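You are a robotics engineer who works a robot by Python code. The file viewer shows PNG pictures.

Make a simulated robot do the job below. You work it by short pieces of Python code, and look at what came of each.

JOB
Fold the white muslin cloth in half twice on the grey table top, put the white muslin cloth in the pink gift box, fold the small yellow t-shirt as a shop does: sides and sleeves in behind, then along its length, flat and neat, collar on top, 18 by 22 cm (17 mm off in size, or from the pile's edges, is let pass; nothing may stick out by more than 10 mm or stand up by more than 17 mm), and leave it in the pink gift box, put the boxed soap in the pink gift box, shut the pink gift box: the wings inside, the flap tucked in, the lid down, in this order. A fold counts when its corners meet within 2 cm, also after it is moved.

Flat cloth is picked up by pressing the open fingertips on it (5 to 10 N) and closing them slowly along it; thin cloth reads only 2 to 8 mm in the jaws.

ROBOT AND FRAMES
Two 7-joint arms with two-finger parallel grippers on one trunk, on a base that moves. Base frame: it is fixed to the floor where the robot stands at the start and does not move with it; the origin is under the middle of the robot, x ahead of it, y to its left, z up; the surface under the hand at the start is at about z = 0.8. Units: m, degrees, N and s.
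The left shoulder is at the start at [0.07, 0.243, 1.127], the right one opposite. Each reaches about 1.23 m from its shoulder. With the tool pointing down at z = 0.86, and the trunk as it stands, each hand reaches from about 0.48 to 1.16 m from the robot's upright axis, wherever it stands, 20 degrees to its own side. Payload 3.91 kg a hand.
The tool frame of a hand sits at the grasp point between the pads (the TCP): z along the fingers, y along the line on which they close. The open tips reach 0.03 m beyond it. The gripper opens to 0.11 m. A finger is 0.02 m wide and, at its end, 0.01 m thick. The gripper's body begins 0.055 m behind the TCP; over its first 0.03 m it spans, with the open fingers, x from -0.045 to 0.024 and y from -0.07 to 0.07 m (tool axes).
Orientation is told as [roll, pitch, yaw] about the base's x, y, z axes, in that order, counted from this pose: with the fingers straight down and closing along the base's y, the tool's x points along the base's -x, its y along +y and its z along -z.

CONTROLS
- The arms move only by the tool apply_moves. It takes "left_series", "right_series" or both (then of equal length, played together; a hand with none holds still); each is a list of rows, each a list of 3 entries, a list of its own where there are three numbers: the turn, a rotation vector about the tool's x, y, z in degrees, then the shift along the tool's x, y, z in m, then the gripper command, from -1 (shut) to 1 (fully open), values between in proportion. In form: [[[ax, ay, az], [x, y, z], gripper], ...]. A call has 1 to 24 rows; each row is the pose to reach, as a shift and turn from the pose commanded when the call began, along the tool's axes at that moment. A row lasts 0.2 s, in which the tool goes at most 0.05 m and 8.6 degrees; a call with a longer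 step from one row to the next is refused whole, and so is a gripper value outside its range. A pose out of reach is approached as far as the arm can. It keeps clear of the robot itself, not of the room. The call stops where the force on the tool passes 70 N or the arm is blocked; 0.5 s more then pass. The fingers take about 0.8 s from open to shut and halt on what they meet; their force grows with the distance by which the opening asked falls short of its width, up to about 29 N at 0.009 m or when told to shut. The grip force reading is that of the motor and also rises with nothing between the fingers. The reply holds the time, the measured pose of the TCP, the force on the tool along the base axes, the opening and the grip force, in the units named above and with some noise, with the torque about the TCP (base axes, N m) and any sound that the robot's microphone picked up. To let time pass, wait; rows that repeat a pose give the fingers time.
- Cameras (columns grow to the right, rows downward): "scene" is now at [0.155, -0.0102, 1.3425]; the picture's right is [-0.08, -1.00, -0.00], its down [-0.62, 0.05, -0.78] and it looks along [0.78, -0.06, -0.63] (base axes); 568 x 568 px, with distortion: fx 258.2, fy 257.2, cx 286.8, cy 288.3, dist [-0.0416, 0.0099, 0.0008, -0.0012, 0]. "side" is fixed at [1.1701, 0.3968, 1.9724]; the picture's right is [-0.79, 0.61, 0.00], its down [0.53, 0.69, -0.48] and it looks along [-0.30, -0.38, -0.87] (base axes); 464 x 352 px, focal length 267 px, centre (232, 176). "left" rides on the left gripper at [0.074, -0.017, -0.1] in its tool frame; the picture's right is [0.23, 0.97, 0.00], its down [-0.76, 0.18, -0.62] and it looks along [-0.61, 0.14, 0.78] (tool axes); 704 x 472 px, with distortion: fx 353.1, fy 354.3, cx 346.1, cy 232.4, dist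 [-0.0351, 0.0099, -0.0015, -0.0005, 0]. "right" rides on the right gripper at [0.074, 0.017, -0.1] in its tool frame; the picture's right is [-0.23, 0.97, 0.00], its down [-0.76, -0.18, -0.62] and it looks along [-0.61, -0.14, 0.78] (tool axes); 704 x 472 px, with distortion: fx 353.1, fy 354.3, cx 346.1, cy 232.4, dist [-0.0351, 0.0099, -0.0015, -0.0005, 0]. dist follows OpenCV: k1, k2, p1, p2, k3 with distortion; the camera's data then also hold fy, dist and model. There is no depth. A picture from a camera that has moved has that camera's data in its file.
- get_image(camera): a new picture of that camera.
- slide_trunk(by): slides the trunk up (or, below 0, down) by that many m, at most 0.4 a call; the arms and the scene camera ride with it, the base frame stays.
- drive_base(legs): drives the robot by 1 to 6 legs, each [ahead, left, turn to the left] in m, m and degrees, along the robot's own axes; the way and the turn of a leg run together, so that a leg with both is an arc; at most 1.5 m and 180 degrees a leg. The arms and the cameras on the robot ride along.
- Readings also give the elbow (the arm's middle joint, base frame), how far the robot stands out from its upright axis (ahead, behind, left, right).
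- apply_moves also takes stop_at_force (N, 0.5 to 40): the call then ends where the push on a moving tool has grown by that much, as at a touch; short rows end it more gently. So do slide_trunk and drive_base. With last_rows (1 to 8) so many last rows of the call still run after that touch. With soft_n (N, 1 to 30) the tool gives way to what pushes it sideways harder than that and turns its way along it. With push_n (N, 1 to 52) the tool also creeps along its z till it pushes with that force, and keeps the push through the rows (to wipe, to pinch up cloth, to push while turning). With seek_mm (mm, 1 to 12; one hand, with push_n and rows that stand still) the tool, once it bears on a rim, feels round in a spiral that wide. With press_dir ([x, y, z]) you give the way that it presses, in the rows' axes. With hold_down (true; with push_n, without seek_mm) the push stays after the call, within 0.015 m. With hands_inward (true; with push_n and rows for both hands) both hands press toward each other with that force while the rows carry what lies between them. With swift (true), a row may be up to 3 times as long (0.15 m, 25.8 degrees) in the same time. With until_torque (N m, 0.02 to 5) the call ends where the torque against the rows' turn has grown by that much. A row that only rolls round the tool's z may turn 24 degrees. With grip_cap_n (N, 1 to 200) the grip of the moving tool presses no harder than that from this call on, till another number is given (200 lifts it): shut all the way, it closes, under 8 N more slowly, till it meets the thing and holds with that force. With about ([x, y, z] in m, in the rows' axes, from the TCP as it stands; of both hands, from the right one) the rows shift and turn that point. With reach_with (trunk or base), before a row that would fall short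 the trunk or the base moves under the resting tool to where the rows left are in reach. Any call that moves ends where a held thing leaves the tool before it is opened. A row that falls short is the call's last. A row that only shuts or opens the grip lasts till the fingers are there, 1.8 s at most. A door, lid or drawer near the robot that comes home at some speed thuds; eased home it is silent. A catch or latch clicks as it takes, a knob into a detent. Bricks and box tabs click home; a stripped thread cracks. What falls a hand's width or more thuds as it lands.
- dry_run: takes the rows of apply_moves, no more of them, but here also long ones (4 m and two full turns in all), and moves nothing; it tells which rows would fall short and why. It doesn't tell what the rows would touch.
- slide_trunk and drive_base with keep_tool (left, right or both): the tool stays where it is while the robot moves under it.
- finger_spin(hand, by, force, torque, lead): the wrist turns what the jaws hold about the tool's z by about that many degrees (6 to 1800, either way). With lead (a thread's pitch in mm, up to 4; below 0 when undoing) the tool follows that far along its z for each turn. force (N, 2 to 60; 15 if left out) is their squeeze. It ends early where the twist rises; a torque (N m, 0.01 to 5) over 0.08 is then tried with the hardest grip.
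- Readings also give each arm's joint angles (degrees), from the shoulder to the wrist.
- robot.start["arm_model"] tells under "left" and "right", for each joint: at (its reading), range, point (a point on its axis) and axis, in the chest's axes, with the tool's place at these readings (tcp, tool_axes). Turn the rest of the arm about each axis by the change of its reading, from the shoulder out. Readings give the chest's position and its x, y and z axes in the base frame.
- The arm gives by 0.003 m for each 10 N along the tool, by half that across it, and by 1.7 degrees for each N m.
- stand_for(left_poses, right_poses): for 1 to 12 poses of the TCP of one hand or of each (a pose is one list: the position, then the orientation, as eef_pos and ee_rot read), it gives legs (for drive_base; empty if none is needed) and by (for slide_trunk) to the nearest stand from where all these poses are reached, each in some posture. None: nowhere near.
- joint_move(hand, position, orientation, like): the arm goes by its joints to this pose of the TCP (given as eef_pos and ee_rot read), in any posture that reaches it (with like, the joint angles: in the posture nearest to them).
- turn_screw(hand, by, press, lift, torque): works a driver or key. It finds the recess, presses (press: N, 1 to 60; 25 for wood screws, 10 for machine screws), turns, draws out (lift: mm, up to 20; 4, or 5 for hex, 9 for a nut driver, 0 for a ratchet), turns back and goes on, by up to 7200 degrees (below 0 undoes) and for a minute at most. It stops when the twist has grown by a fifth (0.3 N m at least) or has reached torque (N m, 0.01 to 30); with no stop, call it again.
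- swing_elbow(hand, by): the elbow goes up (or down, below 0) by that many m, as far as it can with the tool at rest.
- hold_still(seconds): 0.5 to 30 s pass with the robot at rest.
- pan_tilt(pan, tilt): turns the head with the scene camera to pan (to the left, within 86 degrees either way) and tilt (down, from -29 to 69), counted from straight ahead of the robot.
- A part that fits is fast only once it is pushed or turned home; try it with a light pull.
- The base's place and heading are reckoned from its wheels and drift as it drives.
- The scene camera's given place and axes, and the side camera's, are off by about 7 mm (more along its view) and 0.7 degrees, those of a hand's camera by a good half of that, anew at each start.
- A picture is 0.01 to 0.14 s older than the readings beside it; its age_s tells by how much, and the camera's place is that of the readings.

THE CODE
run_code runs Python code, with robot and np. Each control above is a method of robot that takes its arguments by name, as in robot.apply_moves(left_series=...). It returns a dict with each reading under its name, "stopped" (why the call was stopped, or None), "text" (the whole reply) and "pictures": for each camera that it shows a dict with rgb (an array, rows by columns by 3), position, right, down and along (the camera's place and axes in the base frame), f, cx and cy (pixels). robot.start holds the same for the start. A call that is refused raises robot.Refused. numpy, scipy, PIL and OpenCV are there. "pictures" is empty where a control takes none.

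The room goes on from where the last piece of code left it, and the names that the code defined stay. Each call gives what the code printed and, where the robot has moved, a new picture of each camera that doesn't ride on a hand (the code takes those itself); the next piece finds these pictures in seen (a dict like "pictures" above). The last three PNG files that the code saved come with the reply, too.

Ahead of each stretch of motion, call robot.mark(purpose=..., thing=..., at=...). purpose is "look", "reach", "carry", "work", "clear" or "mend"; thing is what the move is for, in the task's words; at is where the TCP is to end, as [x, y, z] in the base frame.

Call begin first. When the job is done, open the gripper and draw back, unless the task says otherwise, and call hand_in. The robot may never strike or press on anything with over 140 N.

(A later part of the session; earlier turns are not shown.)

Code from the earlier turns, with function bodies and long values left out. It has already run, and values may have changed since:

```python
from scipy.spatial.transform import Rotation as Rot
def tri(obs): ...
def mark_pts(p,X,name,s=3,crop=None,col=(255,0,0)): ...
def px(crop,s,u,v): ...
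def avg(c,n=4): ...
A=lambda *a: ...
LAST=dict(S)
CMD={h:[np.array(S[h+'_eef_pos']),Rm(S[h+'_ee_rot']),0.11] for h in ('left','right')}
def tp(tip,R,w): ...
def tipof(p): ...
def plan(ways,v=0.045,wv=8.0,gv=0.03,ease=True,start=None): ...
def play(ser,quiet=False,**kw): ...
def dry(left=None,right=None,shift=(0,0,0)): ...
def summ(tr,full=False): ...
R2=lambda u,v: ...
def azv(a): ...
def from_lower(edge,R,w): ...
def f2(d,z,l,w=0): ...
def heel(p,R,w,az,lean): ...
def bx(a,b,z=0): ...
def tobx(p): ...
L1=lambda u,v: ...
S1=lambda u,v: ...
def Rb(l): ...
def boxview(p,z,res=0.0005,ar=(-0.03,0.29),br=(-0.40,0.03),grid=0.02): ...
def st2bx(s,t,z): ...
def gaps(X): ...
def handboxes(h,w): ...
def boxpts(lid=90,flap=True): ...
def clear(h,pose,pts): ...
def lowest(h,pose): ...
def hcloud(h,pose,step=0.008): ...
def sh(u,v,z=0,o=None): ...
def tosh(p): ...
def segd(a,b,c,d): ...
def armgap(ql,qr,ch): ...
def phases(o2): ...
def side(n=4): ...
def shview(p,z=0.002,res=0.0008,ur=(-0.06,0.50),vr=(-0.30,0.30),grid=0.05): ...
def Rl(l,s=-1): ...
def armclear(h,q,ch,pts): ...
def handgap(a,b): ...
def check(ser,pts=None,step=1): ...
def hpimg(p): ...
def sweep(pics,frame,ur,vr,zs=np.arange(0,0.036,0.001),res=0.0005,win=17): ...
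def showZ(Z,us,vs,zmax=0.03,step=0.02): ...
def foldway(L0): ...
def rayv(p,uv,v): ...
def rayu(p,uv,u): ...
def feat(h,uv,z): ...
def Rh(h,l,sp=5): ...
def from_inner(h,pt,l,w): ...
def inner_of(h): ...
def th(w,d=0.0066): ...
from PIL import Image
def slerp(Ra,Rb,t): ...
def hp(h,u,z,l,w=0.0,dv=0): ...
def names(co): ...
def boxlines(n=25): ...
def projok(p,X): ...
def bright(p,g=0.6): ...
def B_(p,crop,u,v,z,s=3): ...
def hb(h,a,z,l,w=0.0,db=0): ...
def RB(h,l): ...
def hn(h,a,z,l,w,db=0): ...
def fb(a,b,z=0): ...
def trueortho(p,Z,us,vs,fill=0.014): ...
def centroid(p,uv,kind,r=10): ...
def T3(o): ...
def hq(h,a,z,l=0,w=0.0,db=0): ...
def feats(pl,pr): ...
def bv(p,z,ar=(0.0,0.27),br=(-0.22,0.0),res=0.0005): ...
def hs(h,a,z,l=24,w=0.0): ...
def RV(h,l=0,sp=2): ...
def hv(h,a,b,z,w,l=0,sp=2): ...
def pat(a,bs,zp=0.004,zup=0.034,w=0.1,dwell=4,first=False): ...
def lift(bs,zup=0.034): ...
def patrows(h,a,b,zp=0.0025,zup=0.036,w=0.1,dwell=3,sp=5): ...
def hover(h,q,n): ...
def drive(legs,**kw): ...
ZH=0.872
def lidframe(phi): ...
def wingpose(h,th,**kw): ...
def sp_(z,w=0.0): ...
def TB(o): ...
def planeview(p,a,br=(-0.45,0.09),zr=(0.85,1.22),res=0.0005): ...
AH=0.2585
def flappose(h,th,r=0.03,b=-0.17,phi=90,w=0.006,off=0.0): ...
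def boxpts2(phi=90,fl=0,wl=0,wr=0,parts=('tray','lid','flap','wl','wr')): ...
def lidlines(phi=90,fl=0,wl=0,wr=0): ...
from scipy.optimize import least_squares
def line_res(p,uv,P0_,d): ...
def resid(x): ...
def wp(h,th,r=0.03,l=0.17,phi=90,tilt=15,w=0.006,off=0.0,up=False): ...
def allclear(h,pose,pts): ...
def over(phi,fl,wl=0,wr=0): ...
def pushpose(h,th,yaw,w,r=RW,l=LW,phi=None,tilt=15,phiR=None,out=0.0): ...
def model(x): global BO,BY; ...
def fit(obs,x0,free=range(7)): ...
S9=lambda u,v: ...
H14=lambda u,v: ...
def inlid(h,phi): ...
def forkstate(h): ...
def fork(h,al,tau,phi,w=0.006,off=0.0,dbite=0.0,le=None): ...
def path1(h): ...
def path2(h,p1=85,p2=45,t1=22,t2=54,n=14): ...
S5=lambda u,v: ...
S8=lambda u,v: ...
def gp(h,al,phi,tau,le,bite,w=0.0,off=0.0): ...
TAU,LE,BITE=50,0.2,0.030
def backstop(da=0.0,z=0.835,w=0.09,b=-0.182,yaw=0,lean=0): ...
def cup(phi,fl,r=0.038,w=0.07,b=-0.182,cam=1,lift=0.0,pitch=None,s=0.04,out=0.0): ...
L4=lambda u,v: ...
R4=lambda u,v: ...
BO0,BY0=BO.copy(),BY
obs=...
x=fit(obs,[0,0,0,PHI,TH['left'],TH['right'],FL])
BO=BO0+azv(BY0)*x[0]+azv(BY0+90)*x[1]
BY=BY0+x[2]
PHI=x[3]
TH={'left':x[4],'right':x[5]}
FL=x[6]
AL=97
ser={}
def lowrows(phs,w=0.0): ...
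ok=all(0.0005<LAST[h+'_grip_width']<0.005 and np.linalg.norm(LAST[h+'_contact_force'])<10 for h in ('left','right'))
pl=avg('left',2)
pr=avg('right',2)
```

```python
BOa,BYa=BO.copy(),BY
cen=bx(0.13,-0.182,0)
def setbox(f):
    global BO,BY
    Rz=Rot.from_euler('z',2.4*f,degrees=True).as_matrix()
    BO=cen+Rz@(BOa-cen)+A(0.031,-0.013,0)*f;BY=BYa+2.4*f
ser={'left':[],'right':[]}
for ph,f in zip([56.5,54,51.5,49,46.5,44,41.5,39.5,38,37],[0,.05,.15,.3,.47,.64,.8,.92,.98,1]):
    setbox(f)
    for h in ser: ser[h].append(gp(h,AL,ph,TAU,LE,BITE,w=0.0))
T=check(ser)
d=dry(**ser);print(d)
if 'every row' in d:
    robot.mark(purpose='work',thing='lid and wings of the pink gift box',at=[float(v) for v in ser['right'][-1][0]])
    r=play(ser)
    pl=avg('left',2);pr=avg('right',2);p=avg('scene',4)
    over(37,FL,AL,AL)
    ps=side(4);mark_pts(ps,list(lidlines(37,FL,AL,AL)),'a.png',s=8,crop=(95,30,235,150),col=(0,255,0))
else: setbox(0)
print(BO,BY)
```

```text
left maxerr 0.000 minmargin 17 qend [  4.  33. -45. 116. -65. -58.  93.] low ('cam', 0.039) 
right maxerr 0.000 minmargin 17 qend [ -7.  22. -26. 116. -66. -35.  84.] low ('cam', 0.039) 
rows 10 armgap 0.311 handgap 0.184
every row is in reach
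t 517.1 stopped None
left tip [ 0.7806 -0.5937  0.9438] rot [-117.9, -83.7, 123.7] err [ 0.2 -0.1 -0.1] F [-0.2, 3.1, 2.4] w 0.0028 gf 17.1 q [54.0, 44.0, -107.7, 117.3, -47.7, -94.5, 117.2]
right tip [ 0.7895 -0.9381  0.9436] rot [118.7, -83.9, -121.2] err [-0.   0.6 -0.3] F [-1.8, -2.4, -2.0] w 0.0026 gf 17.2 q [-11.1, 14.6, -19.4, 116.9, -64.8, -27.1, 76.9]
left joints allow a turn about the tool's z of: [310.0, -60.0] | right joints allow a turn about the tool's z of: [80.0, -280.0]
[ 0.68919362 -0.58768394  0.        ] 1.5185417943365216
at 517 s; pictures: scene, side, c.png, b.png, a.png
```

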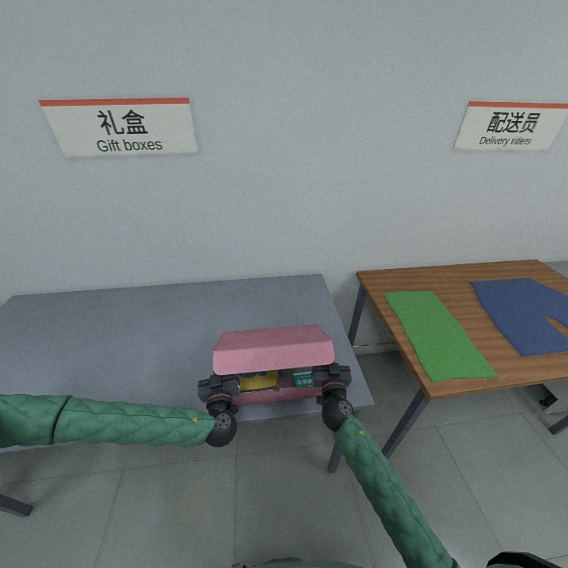

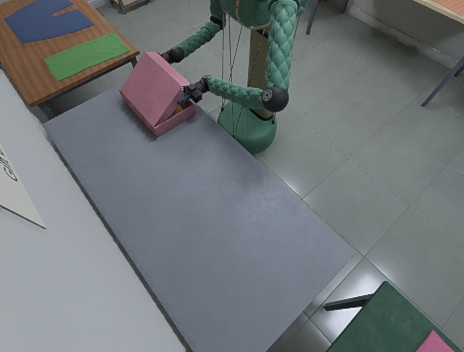

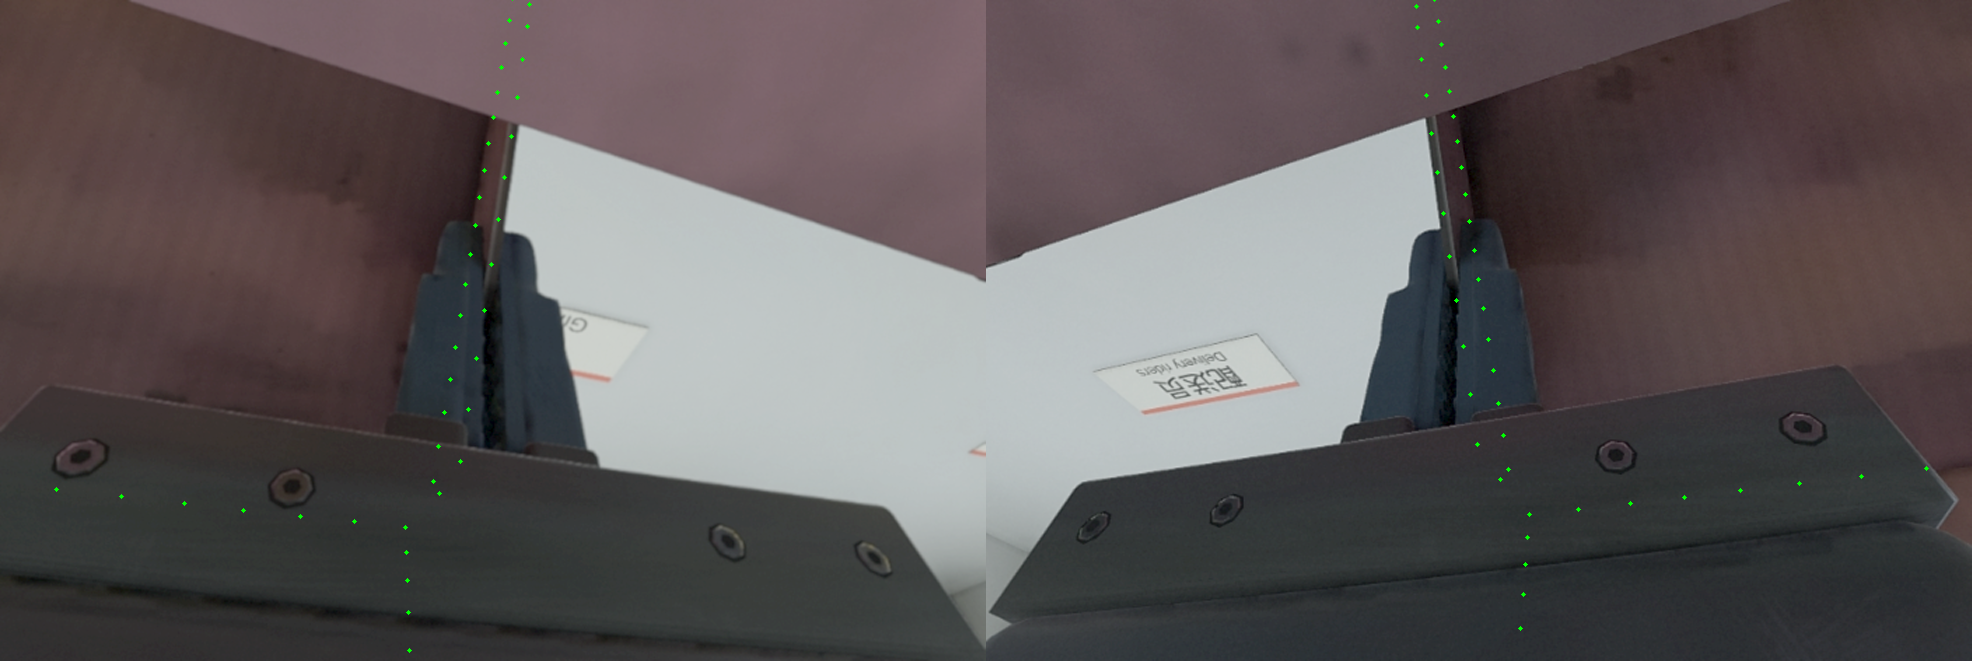

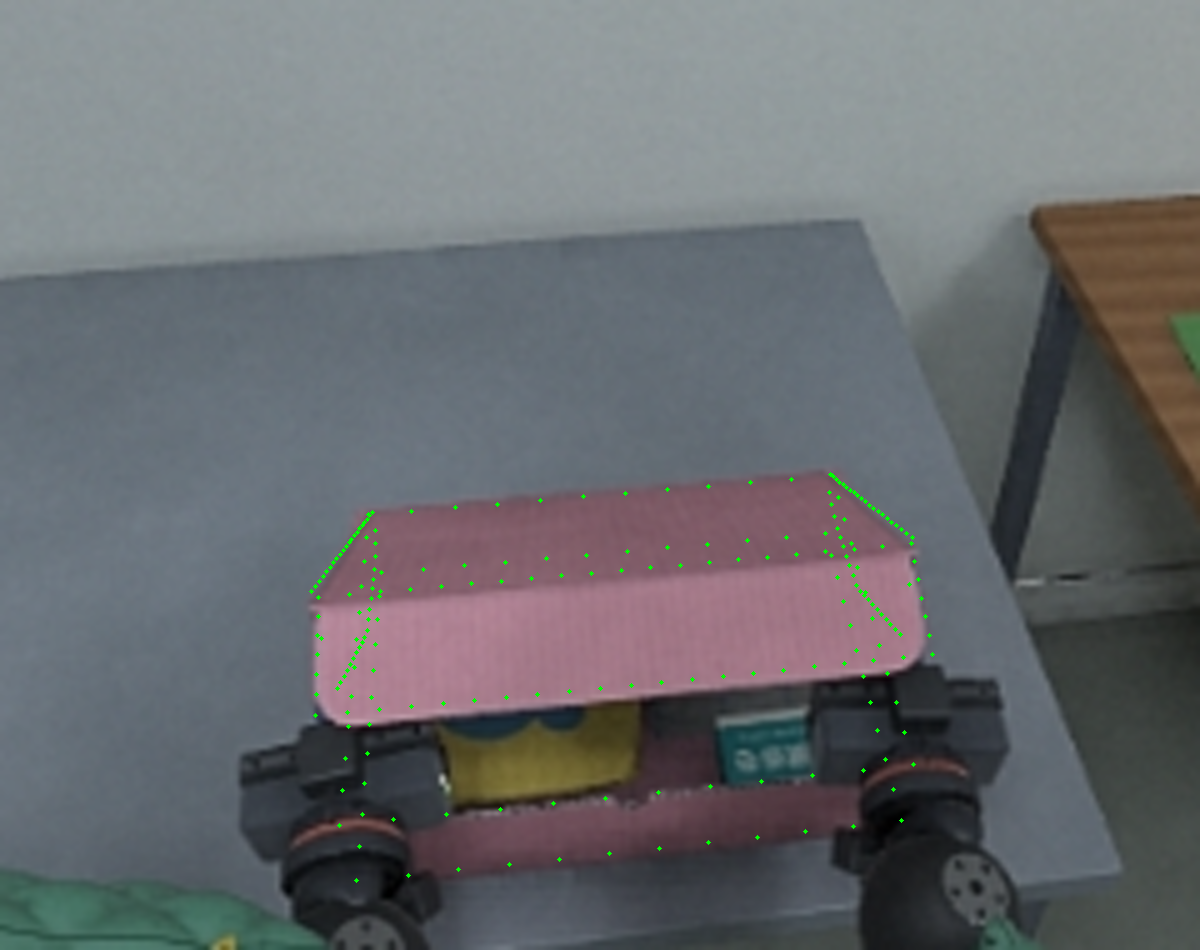

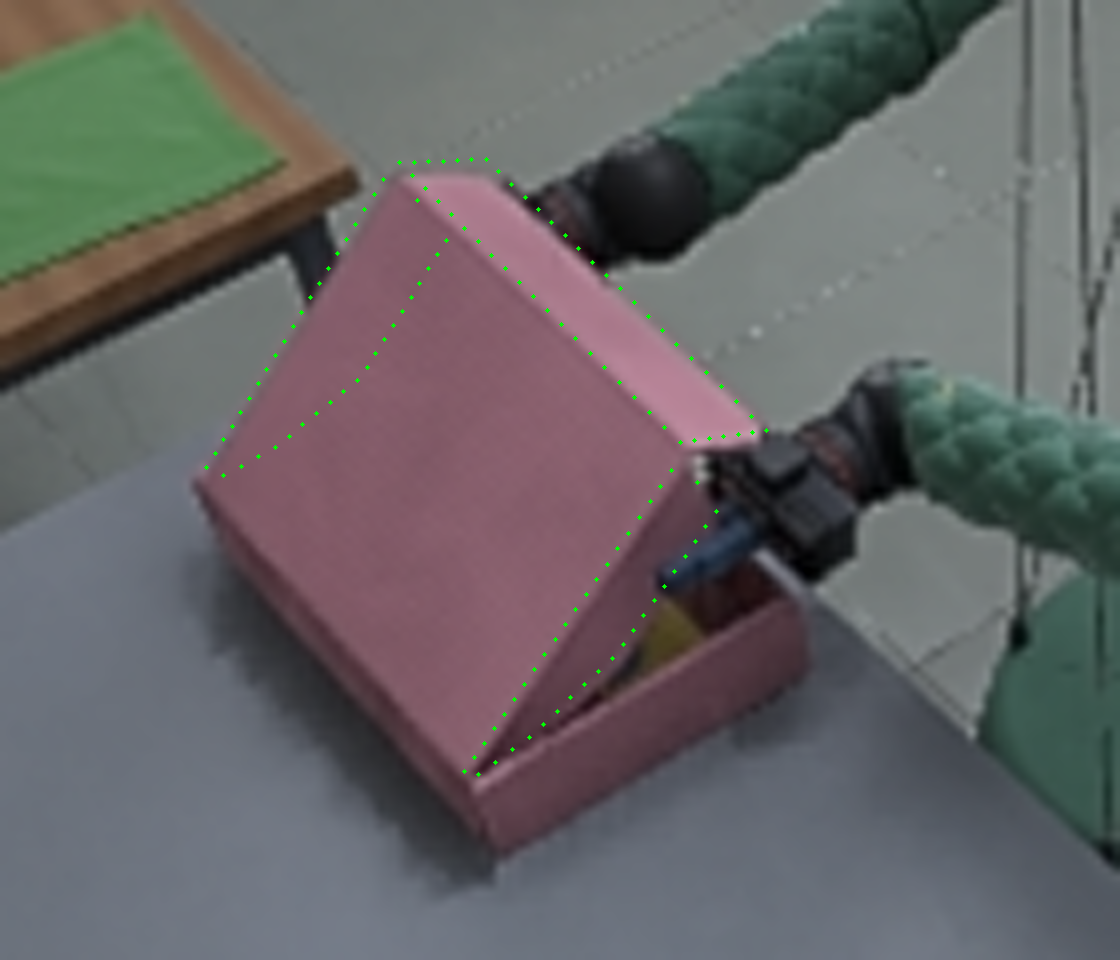

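```python
BO0,BY0=BO.copy(),BY
obs=[(pl,H14(140,2),'front',1),(pl,H14(520,124),'front',1),(pl,H14(970,273),'front',1),(pr,H14(44,253),'front',1),(pr,H14(440,118),'front',1),(pr,H14(799,2),'front',1),
(p,S5(400,510),'hinge',.3),(p,S5(800,475),'hinge',.3),(p,S5(330,603),'fcrease',.3),(p,S5(900,552),'fcrease',.3),(p,S5(360,725),'fedge',.3),(p,S5(880,675),'fedge',.3),(p,S5(480,809),'front',.3),(p,S5(780,784),'front',.3)]
x=fit(obs,[0,0,0,36,97,97,62],free=[0,2,3,6])
print(tobx(pl['position']),tobx(pr['position']))
print(robot.dry_run.__doc__)
```

```text
[-4.30000e-03  0.00000e+00 -4.62900e-01  3.68145e+01  9.70000e+01
  9.70000e+01  7.09153e+01]
[('front', np.float64(-0.7)), ('front', np.float64(-0.7)), ('front', np.float64(-0.6)), ('front', np.float64(-1.1)), ('front', np.float64(-1.1)), ('front', np.float64(-1.0)), ('hinge', np.float64(-2.7)), ('hinge', np.float64(-5.6)), ('fcrease', np.float64(-0.0)), ('fcrease', np.float64(-1.9)), ('fedge', np.float64(1.6)), ('fedge', np.float64(0.4)), ('front', np.float64(-7.8)), ('front', np.float64(-5.1))]
[-0.02690609 -0.04047519  0.86666126] [-0.03228127 -0.31767121  0.86637503]
None
at 517 s; pictures: none, as the robot has not moved
```

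```python
x=fit(obs[6:],[0,0,0,36,97,97,62],free=[3,6])
x2=fit(obs[6:],[0,0,0,36,97,97,62],free=[0,2,3,6])
BO,BY=BO0.copy(),BY0
PH1,FL1=x[3],x[6]
h='right'
ptsA=boxpts2(PH1,FL1,97,89,parts=('tray','lid','flap'))
ptsW=boxpts2(PH1,FL1,97,88,parts=('wr',))
g=lambda b_,w_,off=0.0:gp(h,AL,37,TAU,LE,b_,w=w_,off=off)
for w_,off in ((0.012,0),(0.024,0),(0.03,0),(0.024,-0.004),(0.024,0.004)):
    print(w_,off,[(clear(h,g(b_,w_,off),ptsA),clear(h,g(b_,w_,off),ptsW)) for b_ in (0.03,0.0,-0.03)],tobx(tipof(g(0.03,w_,off))).round(4))
print(tobx(LAST['right_elbow']) if 'right_elbow' in LAST else [k for k in LAST if 'elb' in k])
for b_ in (0.03,-0.02,-0.06,-0.1,-0.14): print(b_,tobx(tipof(g(b_,0.03))).round(3),lowest(h,g(b_,0.03)))
```

```text
[ 0.      0.      0.     35.7575 97.     97.     69.4791]
[('hinge', np.float64(0.6)), ('hinge', np.float64(-0.5)), ('fcrease', np.float64(-1.3)), ('fcrease', np.float64(-1.1)), ('fedge', np.float64(0.8)), ('fedge', np.float64(1.6)), ('front', np.float64(-3.5)), ('front', np.float64(0.5))]
[ 1.40000e-03  0.00000e+00 -1.69400e-01  3.55897e+01  9.70000e+01
  9.70000e+01  6.97058e+01]
[('hinge', np.float64(1.6)), ('hinge', np.float64(-0.2)), ('fcrease', np.float64(-0.9)), ('fcrease', np.float64(-1.5)), ('fedge', np.float64(1.2)), ('fedge', np.float64(1.3)), ('front', np.float64(-2.4)), ('front', np.float64(1.0))]
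0.012 0 [(('body', -0.0023), ('f-', -0.0044)), (('body', 0.0135), ('f-', -0.0044)), (('f+', 0.0365), ('f-', 0.0075))] [ 0.091  -0.3537  0.9439]
0.024 0 [(('body', -0.0023), ('f-', 0.0016)), (('body', 0.0135), ('f-', 0.0016)), (('f+', 0.036), ('f-', 0.0077))] [ 0.091  -0.3537  0.9439]
0.03 0 [(('body', -0.0023), ('f-', 0.0046)), (('body', 0.0135), ('f-', 0.0046)), (('f+', 0.0357), ('f-', 0.0088))] [ 0.091  -0.3537  0.9439]
0.024 -0.004 [(('body', -0.0023), ('f-', 0.0056)), (('body', 0.0137), ('f-', 0.0056)), (('f+', 0.0364), ('f-', 0.0093))] [ 0.0907 -0.3576  0.9435]
0.024 0.004 [(('body', -0.003), ('f-', -0.0024)), (('body', 0.0131), ('f-', -0.0024)), (('f+', 0.0357), ('f-', 0.0075))] [ 0.0913 -0.3497  0.9443]
[-0.59609577 -0.51670071  0.874     ]
0.03 [ 0.091 -0.354  0.944] ('cam', 0.039)
-0.02 [ 0.041 -0.35   0.941] ('cam', 0.0365)
-0.06 [ 0.001 -0.347  0.94 ] ('cam', 0.0346)
-0.1 [-0.038 -0.343  0.938] ('cam', 0.0327)
-0.14 [-0.078 -0.34   0.936] ('cam', 0.0307)
at 517 s; pictures: none, as the robot has not moved
```

```python
PH1=35.7;FL1=63
ptsA=np.vstack([boxpts2(PH1,FL1,97,88),boxpts2(PH1,69,parts=('flap',))])
h='right'
cE=cup(PH1,62,cam=-1,lift=0.0);print(cup.info)
cH=(cE[0]-cE[1][:,2]*0.016,cE[1],cE[2])
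g0=g(0.03,0.03);g1=g(-0.022,0.03)
Ra,Rb=g1[1],cH[1]
W=[g1,tp(bx(-0.032,-0.352,0.957),slerp(Ra,Rb,0.14),0.04),tp(bx(-0.05,-0.30,1.015),slerp(Ra,Rb,0.47),0.055),tp(bx(0.005,-0.215,1.05),slerp(Ra,Rb,0.84),0.07),cH]
st={'right':list(g0),'left':CMD['left']}
serB=plan({h:W},v=0.036,wv=7.8,gv=0.02,start=st)
serB[h]=[g(0.03,0.016),g0]+serB[h]
T=check(serB,ptsA)
print([ (i,clear(h,q,ptsA)) for i,q in enumerate(serB[h])])
print(summ(T[h][::2],True))
print(len(serB[h]),dry(right=serB[h][-24:]))
```

```text
{'s': np.float64(0.0421), 'pitch': np.float64(96.4), 'low': array([ 0.0127, -0.182 ,  1.008 ]), 'up': array([ 0.0823, -0.182 ,  1.0002])}
right maxerr 0.000 minmargin 2 qend [ 80.  31. -96. 110.  85. -83. -13.] low ('cam', 0.0369) box ('f-', -0.0024) arm 0.077
rows 22 armgap 0.202 handgap 0.097
[(0, ('f-', -0.0024)), (1, ('body', -0.0021)), (2, ('f-', 0.0038)), (3, ('f-', 0.0059)), (4, ('f-', 0.0289)), (5, ('f+', 0.0311)), (6, ('f-', 0.0311)), (7, ('f-', 0.0256)), (8, ('f-', 0.0208)), (9, ('f-', 0.0216)), (10, ('f-', 0.0252)), (11, ('f-', 0.03)), (12, ('f-', 0.0341)), (13, ('f-', 0.0365)), (14, ('f-', 0.0369)), (15, ('f-', 0.0356)), (16, ('f-', 0.0325)), (17, ('f-', 0.0289)), (18, ('f-', 0.026)), (19, ('f-', 0.0231)), (20, ('f-', 0.0193)), (21, ('f+', 0.0153))]
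maxerr 0.000 minmargin 2
   [-10.  16. -21. 116. -65. -29.  79.] e0.000 m28 elb [ 0.12 -1.13  0.88]
   [-11.  19. -23. 117. -67. -31.  82.] e0.000 m27 elb [ 0.11 -1.15  0.88]
   [-16.  28. -26. 125. -59. -35.  75.] e0.000 m19 elb [ 0.07 -1.23  0.92]
   [-13.  43. -33. 133. -41. -42.  63.] e0.000 m11 elb [ 0.11 -1.34  0.99]
   [ -1.  53. -42. 138. -21. -48.  50.] e0.000 m6 elb [ 0.19 -1.41  1.05]
   [ 12.  56. -50. 142.   1. -56.  36.] e0.000 m2 elb [ 0.26 -1.43  1.09]
   [ 25.  55. -56. 142.  21. -65.  23.] e0.000 m2 elb [ 0.33 -1.42  1.11]
   [ 40.  51. -62. 139.  39. -74.  14.] e0.000 m5 elb [ 0.42 -1.4   1.13]
   [ 56.  46. -73. 132.  56. -80.   8.] e0.000 m12 elb [ 0.51 -1.36  1.19]
   [ 71.  41. -85. 124.  71. -81.   1.] e0.000 m20 elb [ 0.58 -1.32  1.26]
   [ 79.  33. -94. 112.  83. -83. -10.] e0.000 m32 elb [ 0.63 -1.26  1.31]
22 every row is in reach
at 517 s; pictures: scene, side
```

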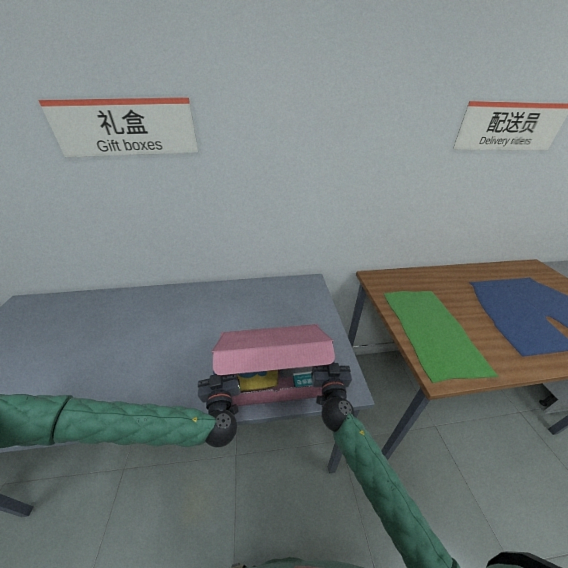

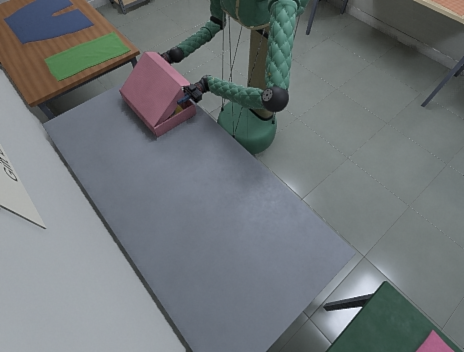

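```python
robot.mark(purpose='clear',thing='right wing of the pink gift box',at=[float(v) for v in g1[0]])
r=play({'right':serB['right'][:2]})
pl=avg('left',2);pr=avg('right',2);p=avg('scene',3)
over(PH1+1.3,FL1,AL,88)
```

```text
t 517.8 stopped None
left tip [ 0.7805 -0.5936  0.9435] rot [-119.1, -83.6, 124.8] err [ 0.1  0.  -0.5] F [1.0, 0.7, 1.0] w 0.0028 gf 17.1 q [54.0, 44.0, -107.8, 117.3, -47.8, -94.5, 117.2]
right tip [ 0.7896 -0.9369  0.9434] rot [118.6, -84.0, -121.6] err [ 0.1  2.  -0.5] F [-1.8, -0.2, -1.5] w 0.0298 gf 0.0 q [-11.0, 14.3, -19.5, 116.8, -65.1, -27.4, 76.7]
right joints allow a turn about the tool's z of: [80.0, -280.0]
at 518 s; pictures: scene, side, c.png, b.png
```

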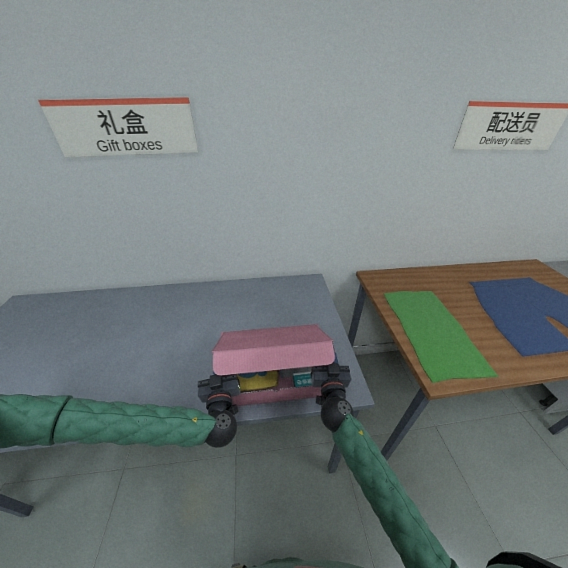

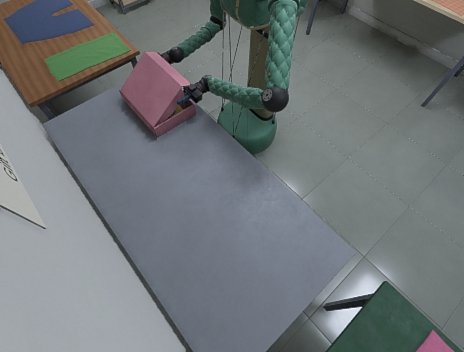

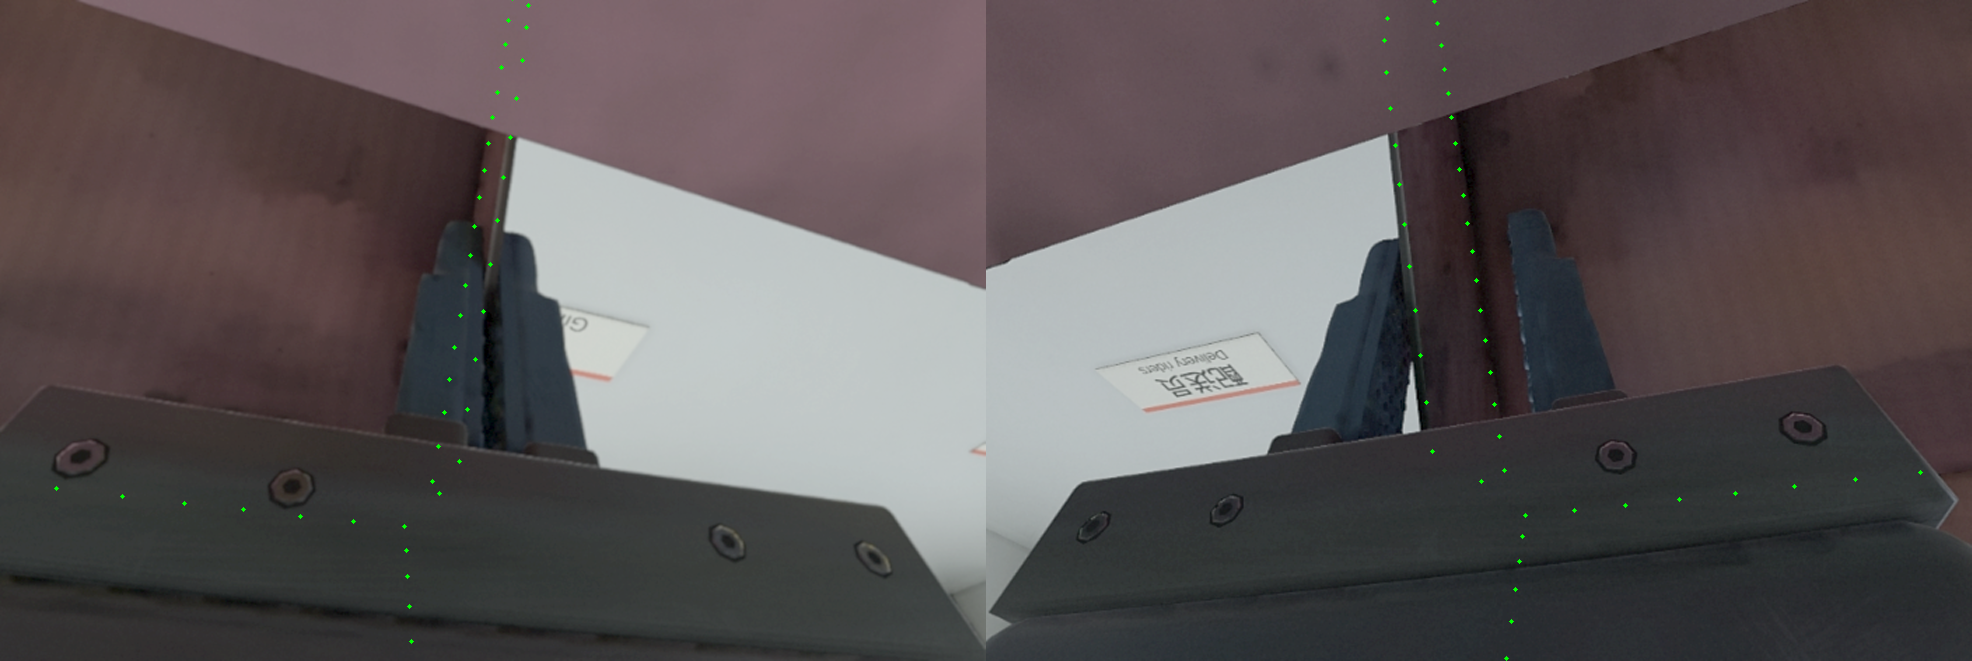

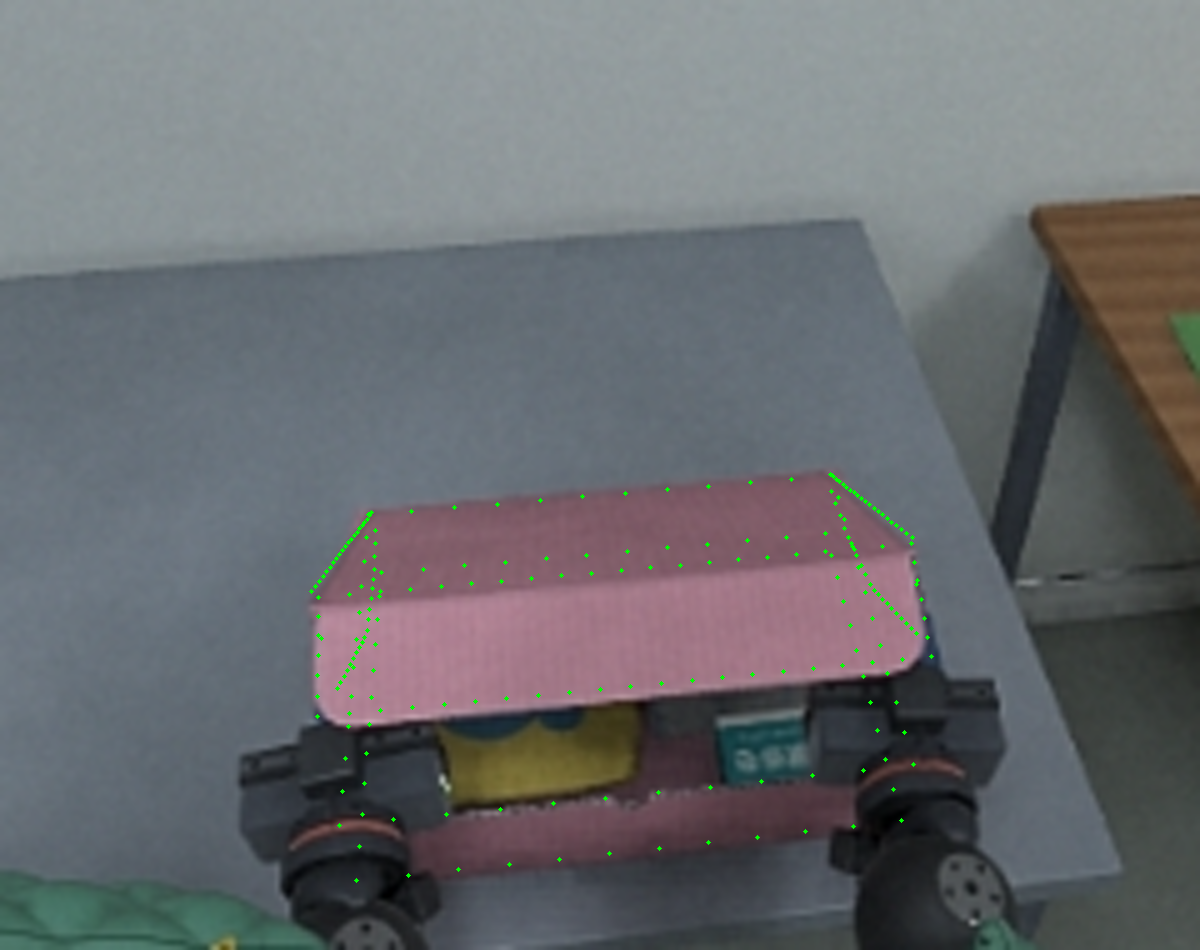

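```python
robot.mark(purpose='reach',thing='lid and flap of the pink gift box',at=[float(v) for v in cE[0]])
r=play({'right':serB['right'][2:]})
pl=avg('left',2);pr=avg('right',3);p=avg('scene',3)
over(PH1,FL1,AL,88)
Image.fromarray(pr['rgb']).resize((1408,944),Image.LANCZOS).save('a.png')
```

```text
t 522.3 stopped None
left tip [ 0.7808 -0.594   0.9436] rot [-119.2, -83.9, 124.8] err [ 0.4 -0.3 -0.4] F [2.2, -0.2, 0.2] w 0.0028 gf 17.9 q [54.0, 44.2, -107.9, 117.7, -48.1, -94.7, 116.8]
right tip [ 0.7432 -0.7676  1.0202] rot [6.5, 0.1, 91.6] err [-0.   0.7  0.1] F [-0.6, -0.1, 0.5] w 0.0688 gf 0.0 q [61.4, 29.7, -73.8, 112.0, 73.3, -101.5, -14.5]
right joints allow a turn about the tool's z of: [190.0, -160.0]
at 522 s; pictures: scene, side, c.png, b.png, a.png
```

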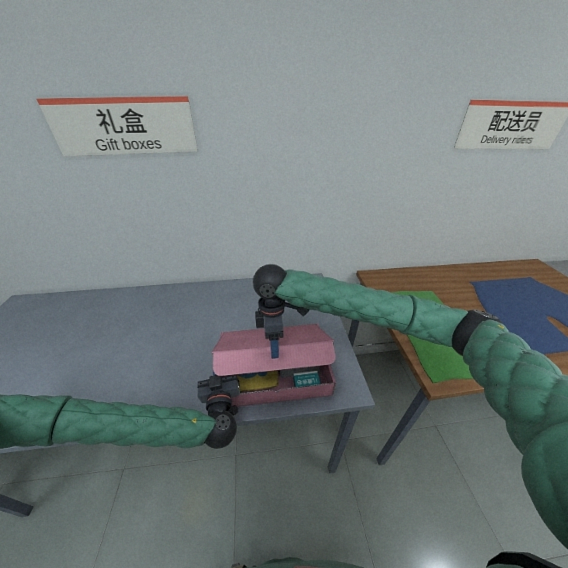

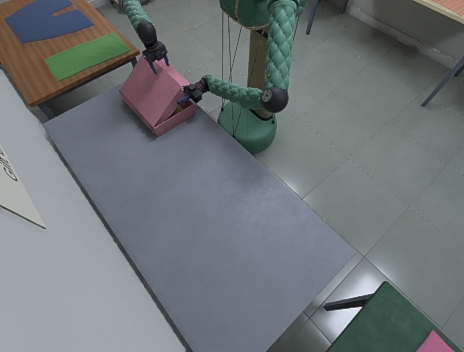

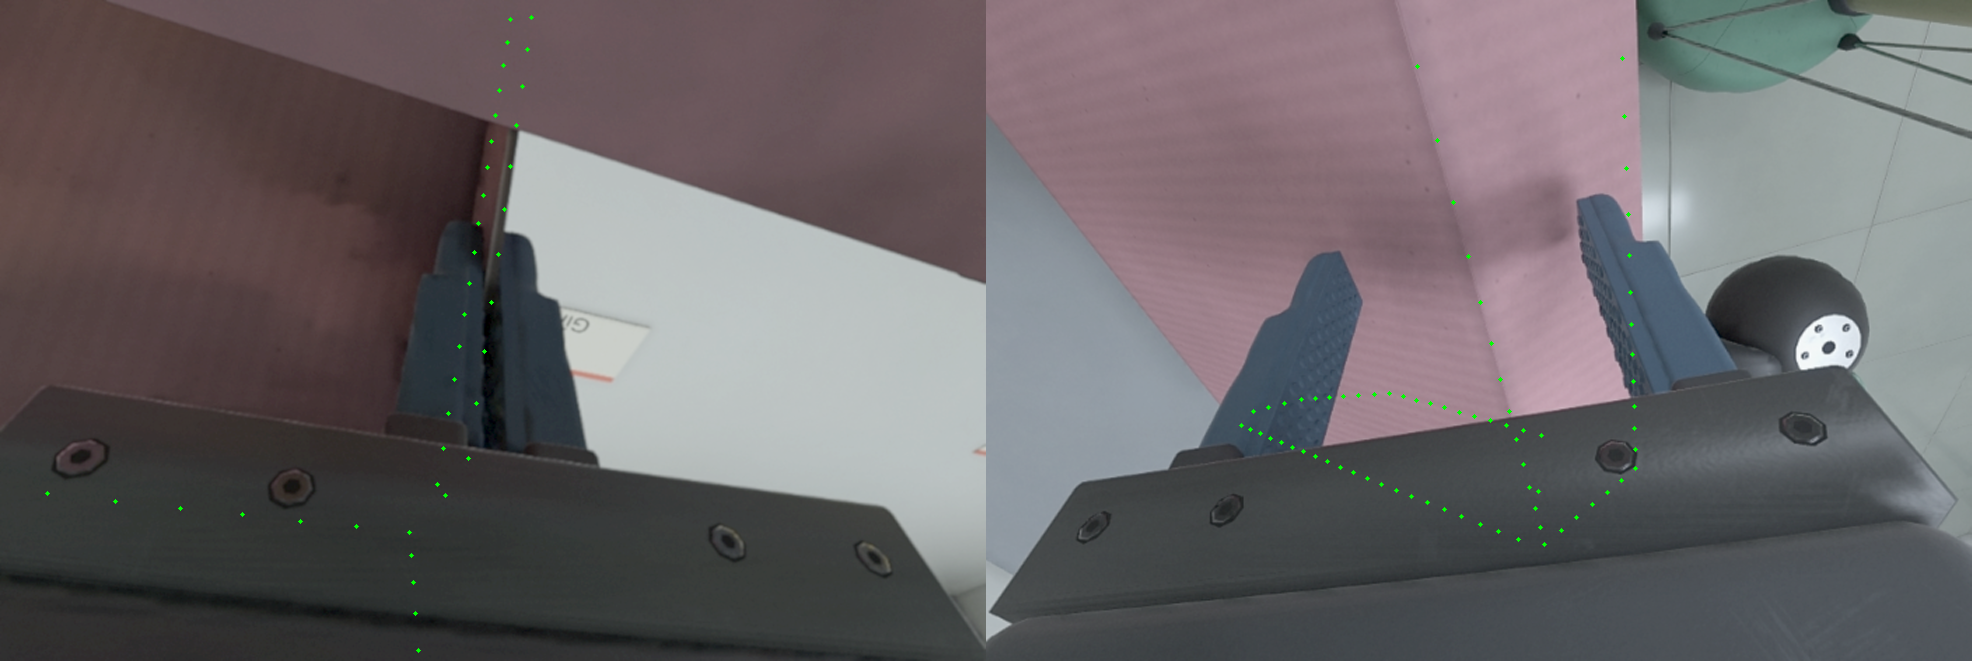

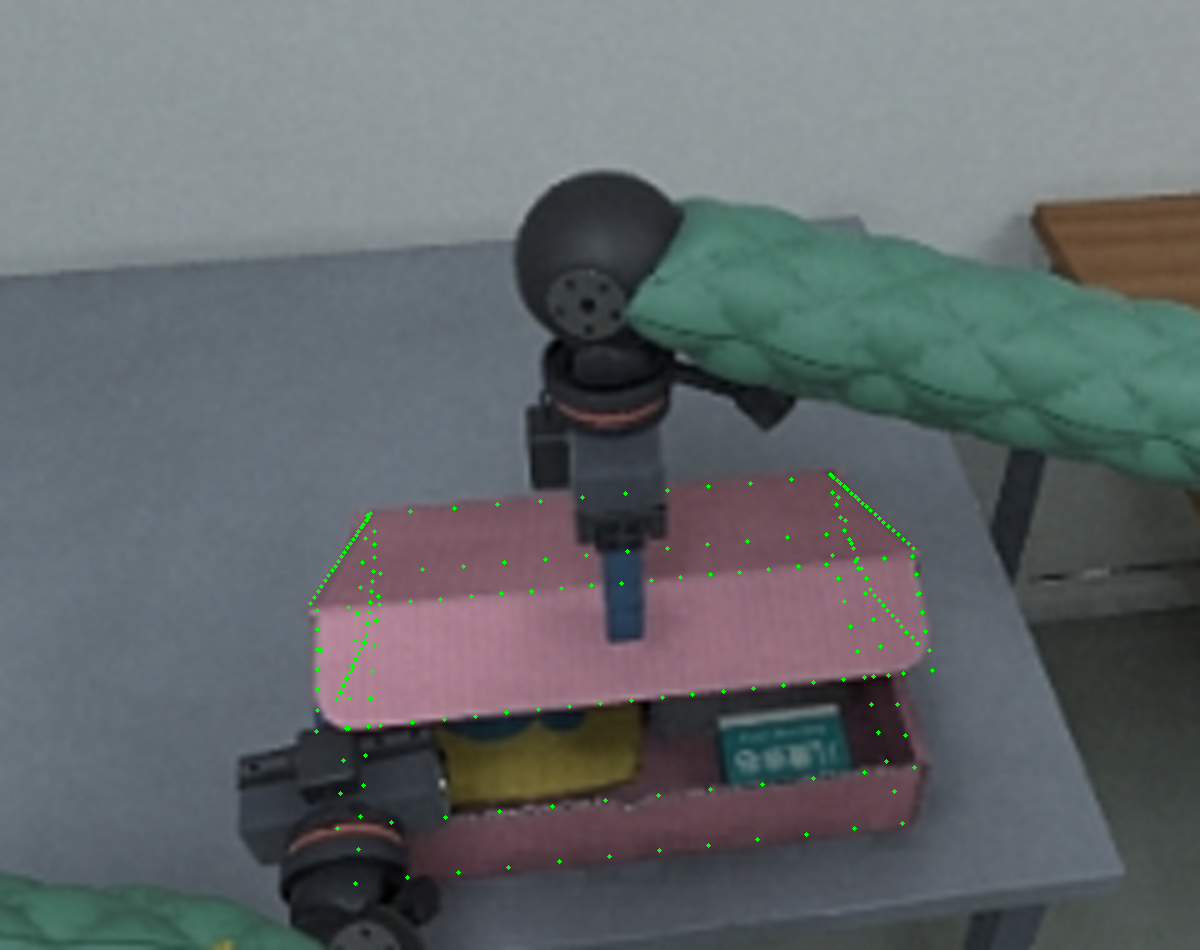

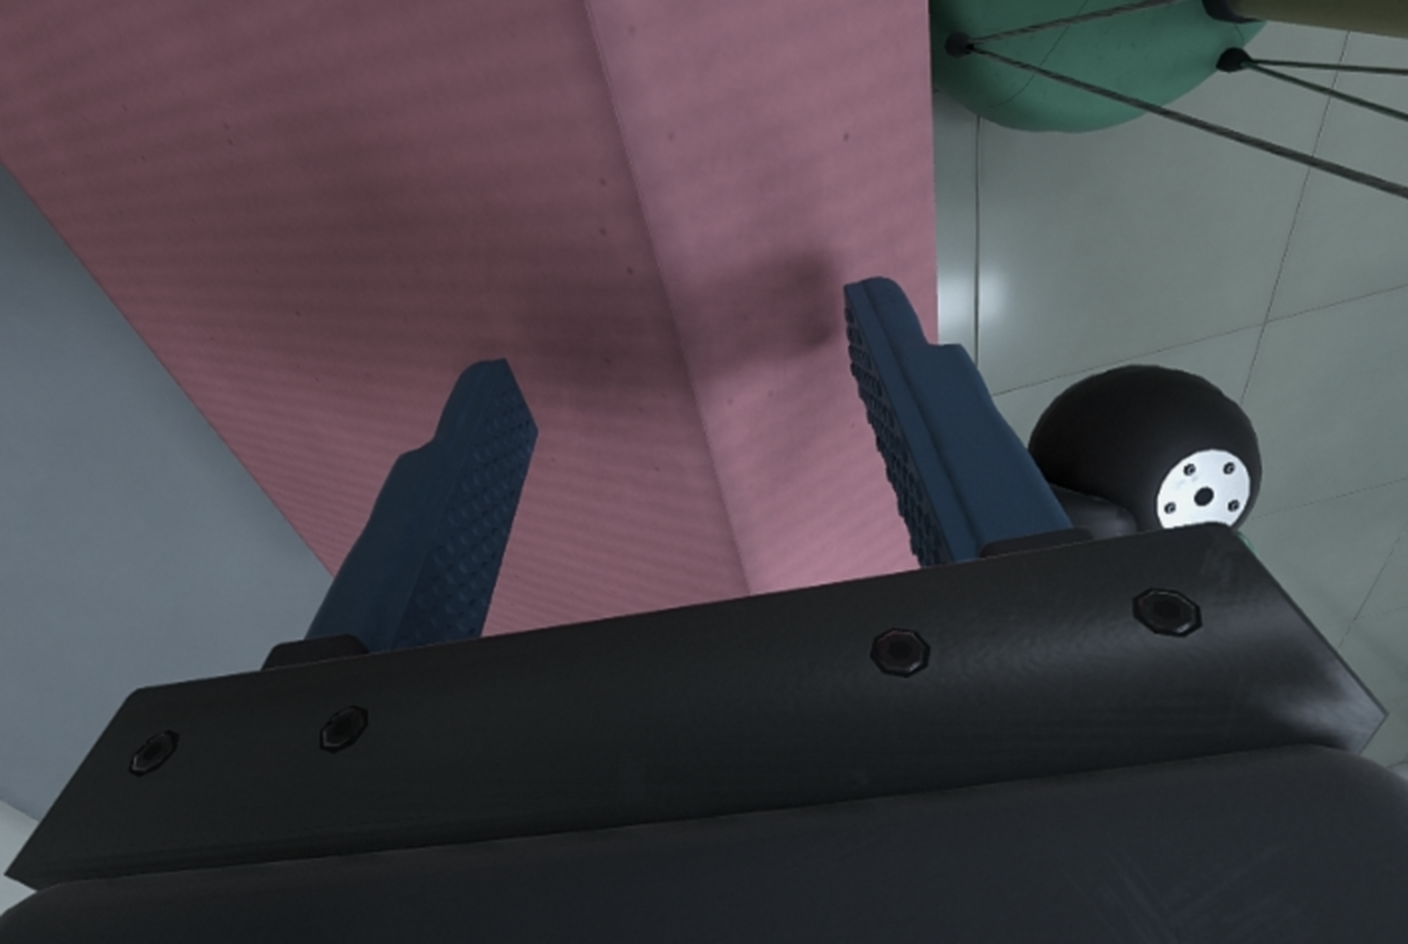

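```python
R2=lambda u,v:px((0,0),2,u,v)
def xline(o):
    # line along b through (a,z) best fitting the rays
    f=lambda v:[line_res(p_,uv,bx(v[0],0,v[1]),azv(BY+90)) for p_,uv in o]
    s=least_squares(f,[0.05,1.0]);return s.x.round(4),(s.fun*1000).round(1)
K_,e=xline([(pr,R2(588,10)),(pr,R2(668,300)),(pr,R2(748,585)),(p,S5(400,598)),(p,S5(850,556))]);print('crease',K_,e)
E_,e=xline([(pr,R2(929,10)),(pr,R2(938,335)),(p,S5(400,724)),(p,S5(850,678))]);print('edge',E_,e)
H_,e=xline([(pr,R2(5,162)),(pr,R2(330,573)),(p,S5(400,510)),(p,S5(800,474))]);print('hinge',H_,e)
v=E_-K_;u=K_-np.array([AH,ZH]);print('flap len',np.linalg.norm(v),'lid len',np.linalg.norm(u),'phi',np.degrees(np.arctan2(u[1],-u[0])),'fl',np.degrees(np.arccos(u@v/np.linalg.norm(u)/np.linalg.norm(v))))
Image.fromarray(p['rgb']).crop((200,310,360,420)).resize((1600,1100),Image.BICUBIC).save('a.png')
```

```text
crease [0.0476 1.0278] [-0.4 -0.2  0.6  0.4 -0.3]
edge [-0.0146  0.9978] [-0.2  0.2  0.4 -0.4]
hinge [0.2674 0.8634] [-0.4  0.4  0.9 -0.9]
flap len 0.06905678822534395 lid len 0.262206883967603 phi 36.45471810469917 fl 62.203433883713174
at 522 s; pictures: a.png
```

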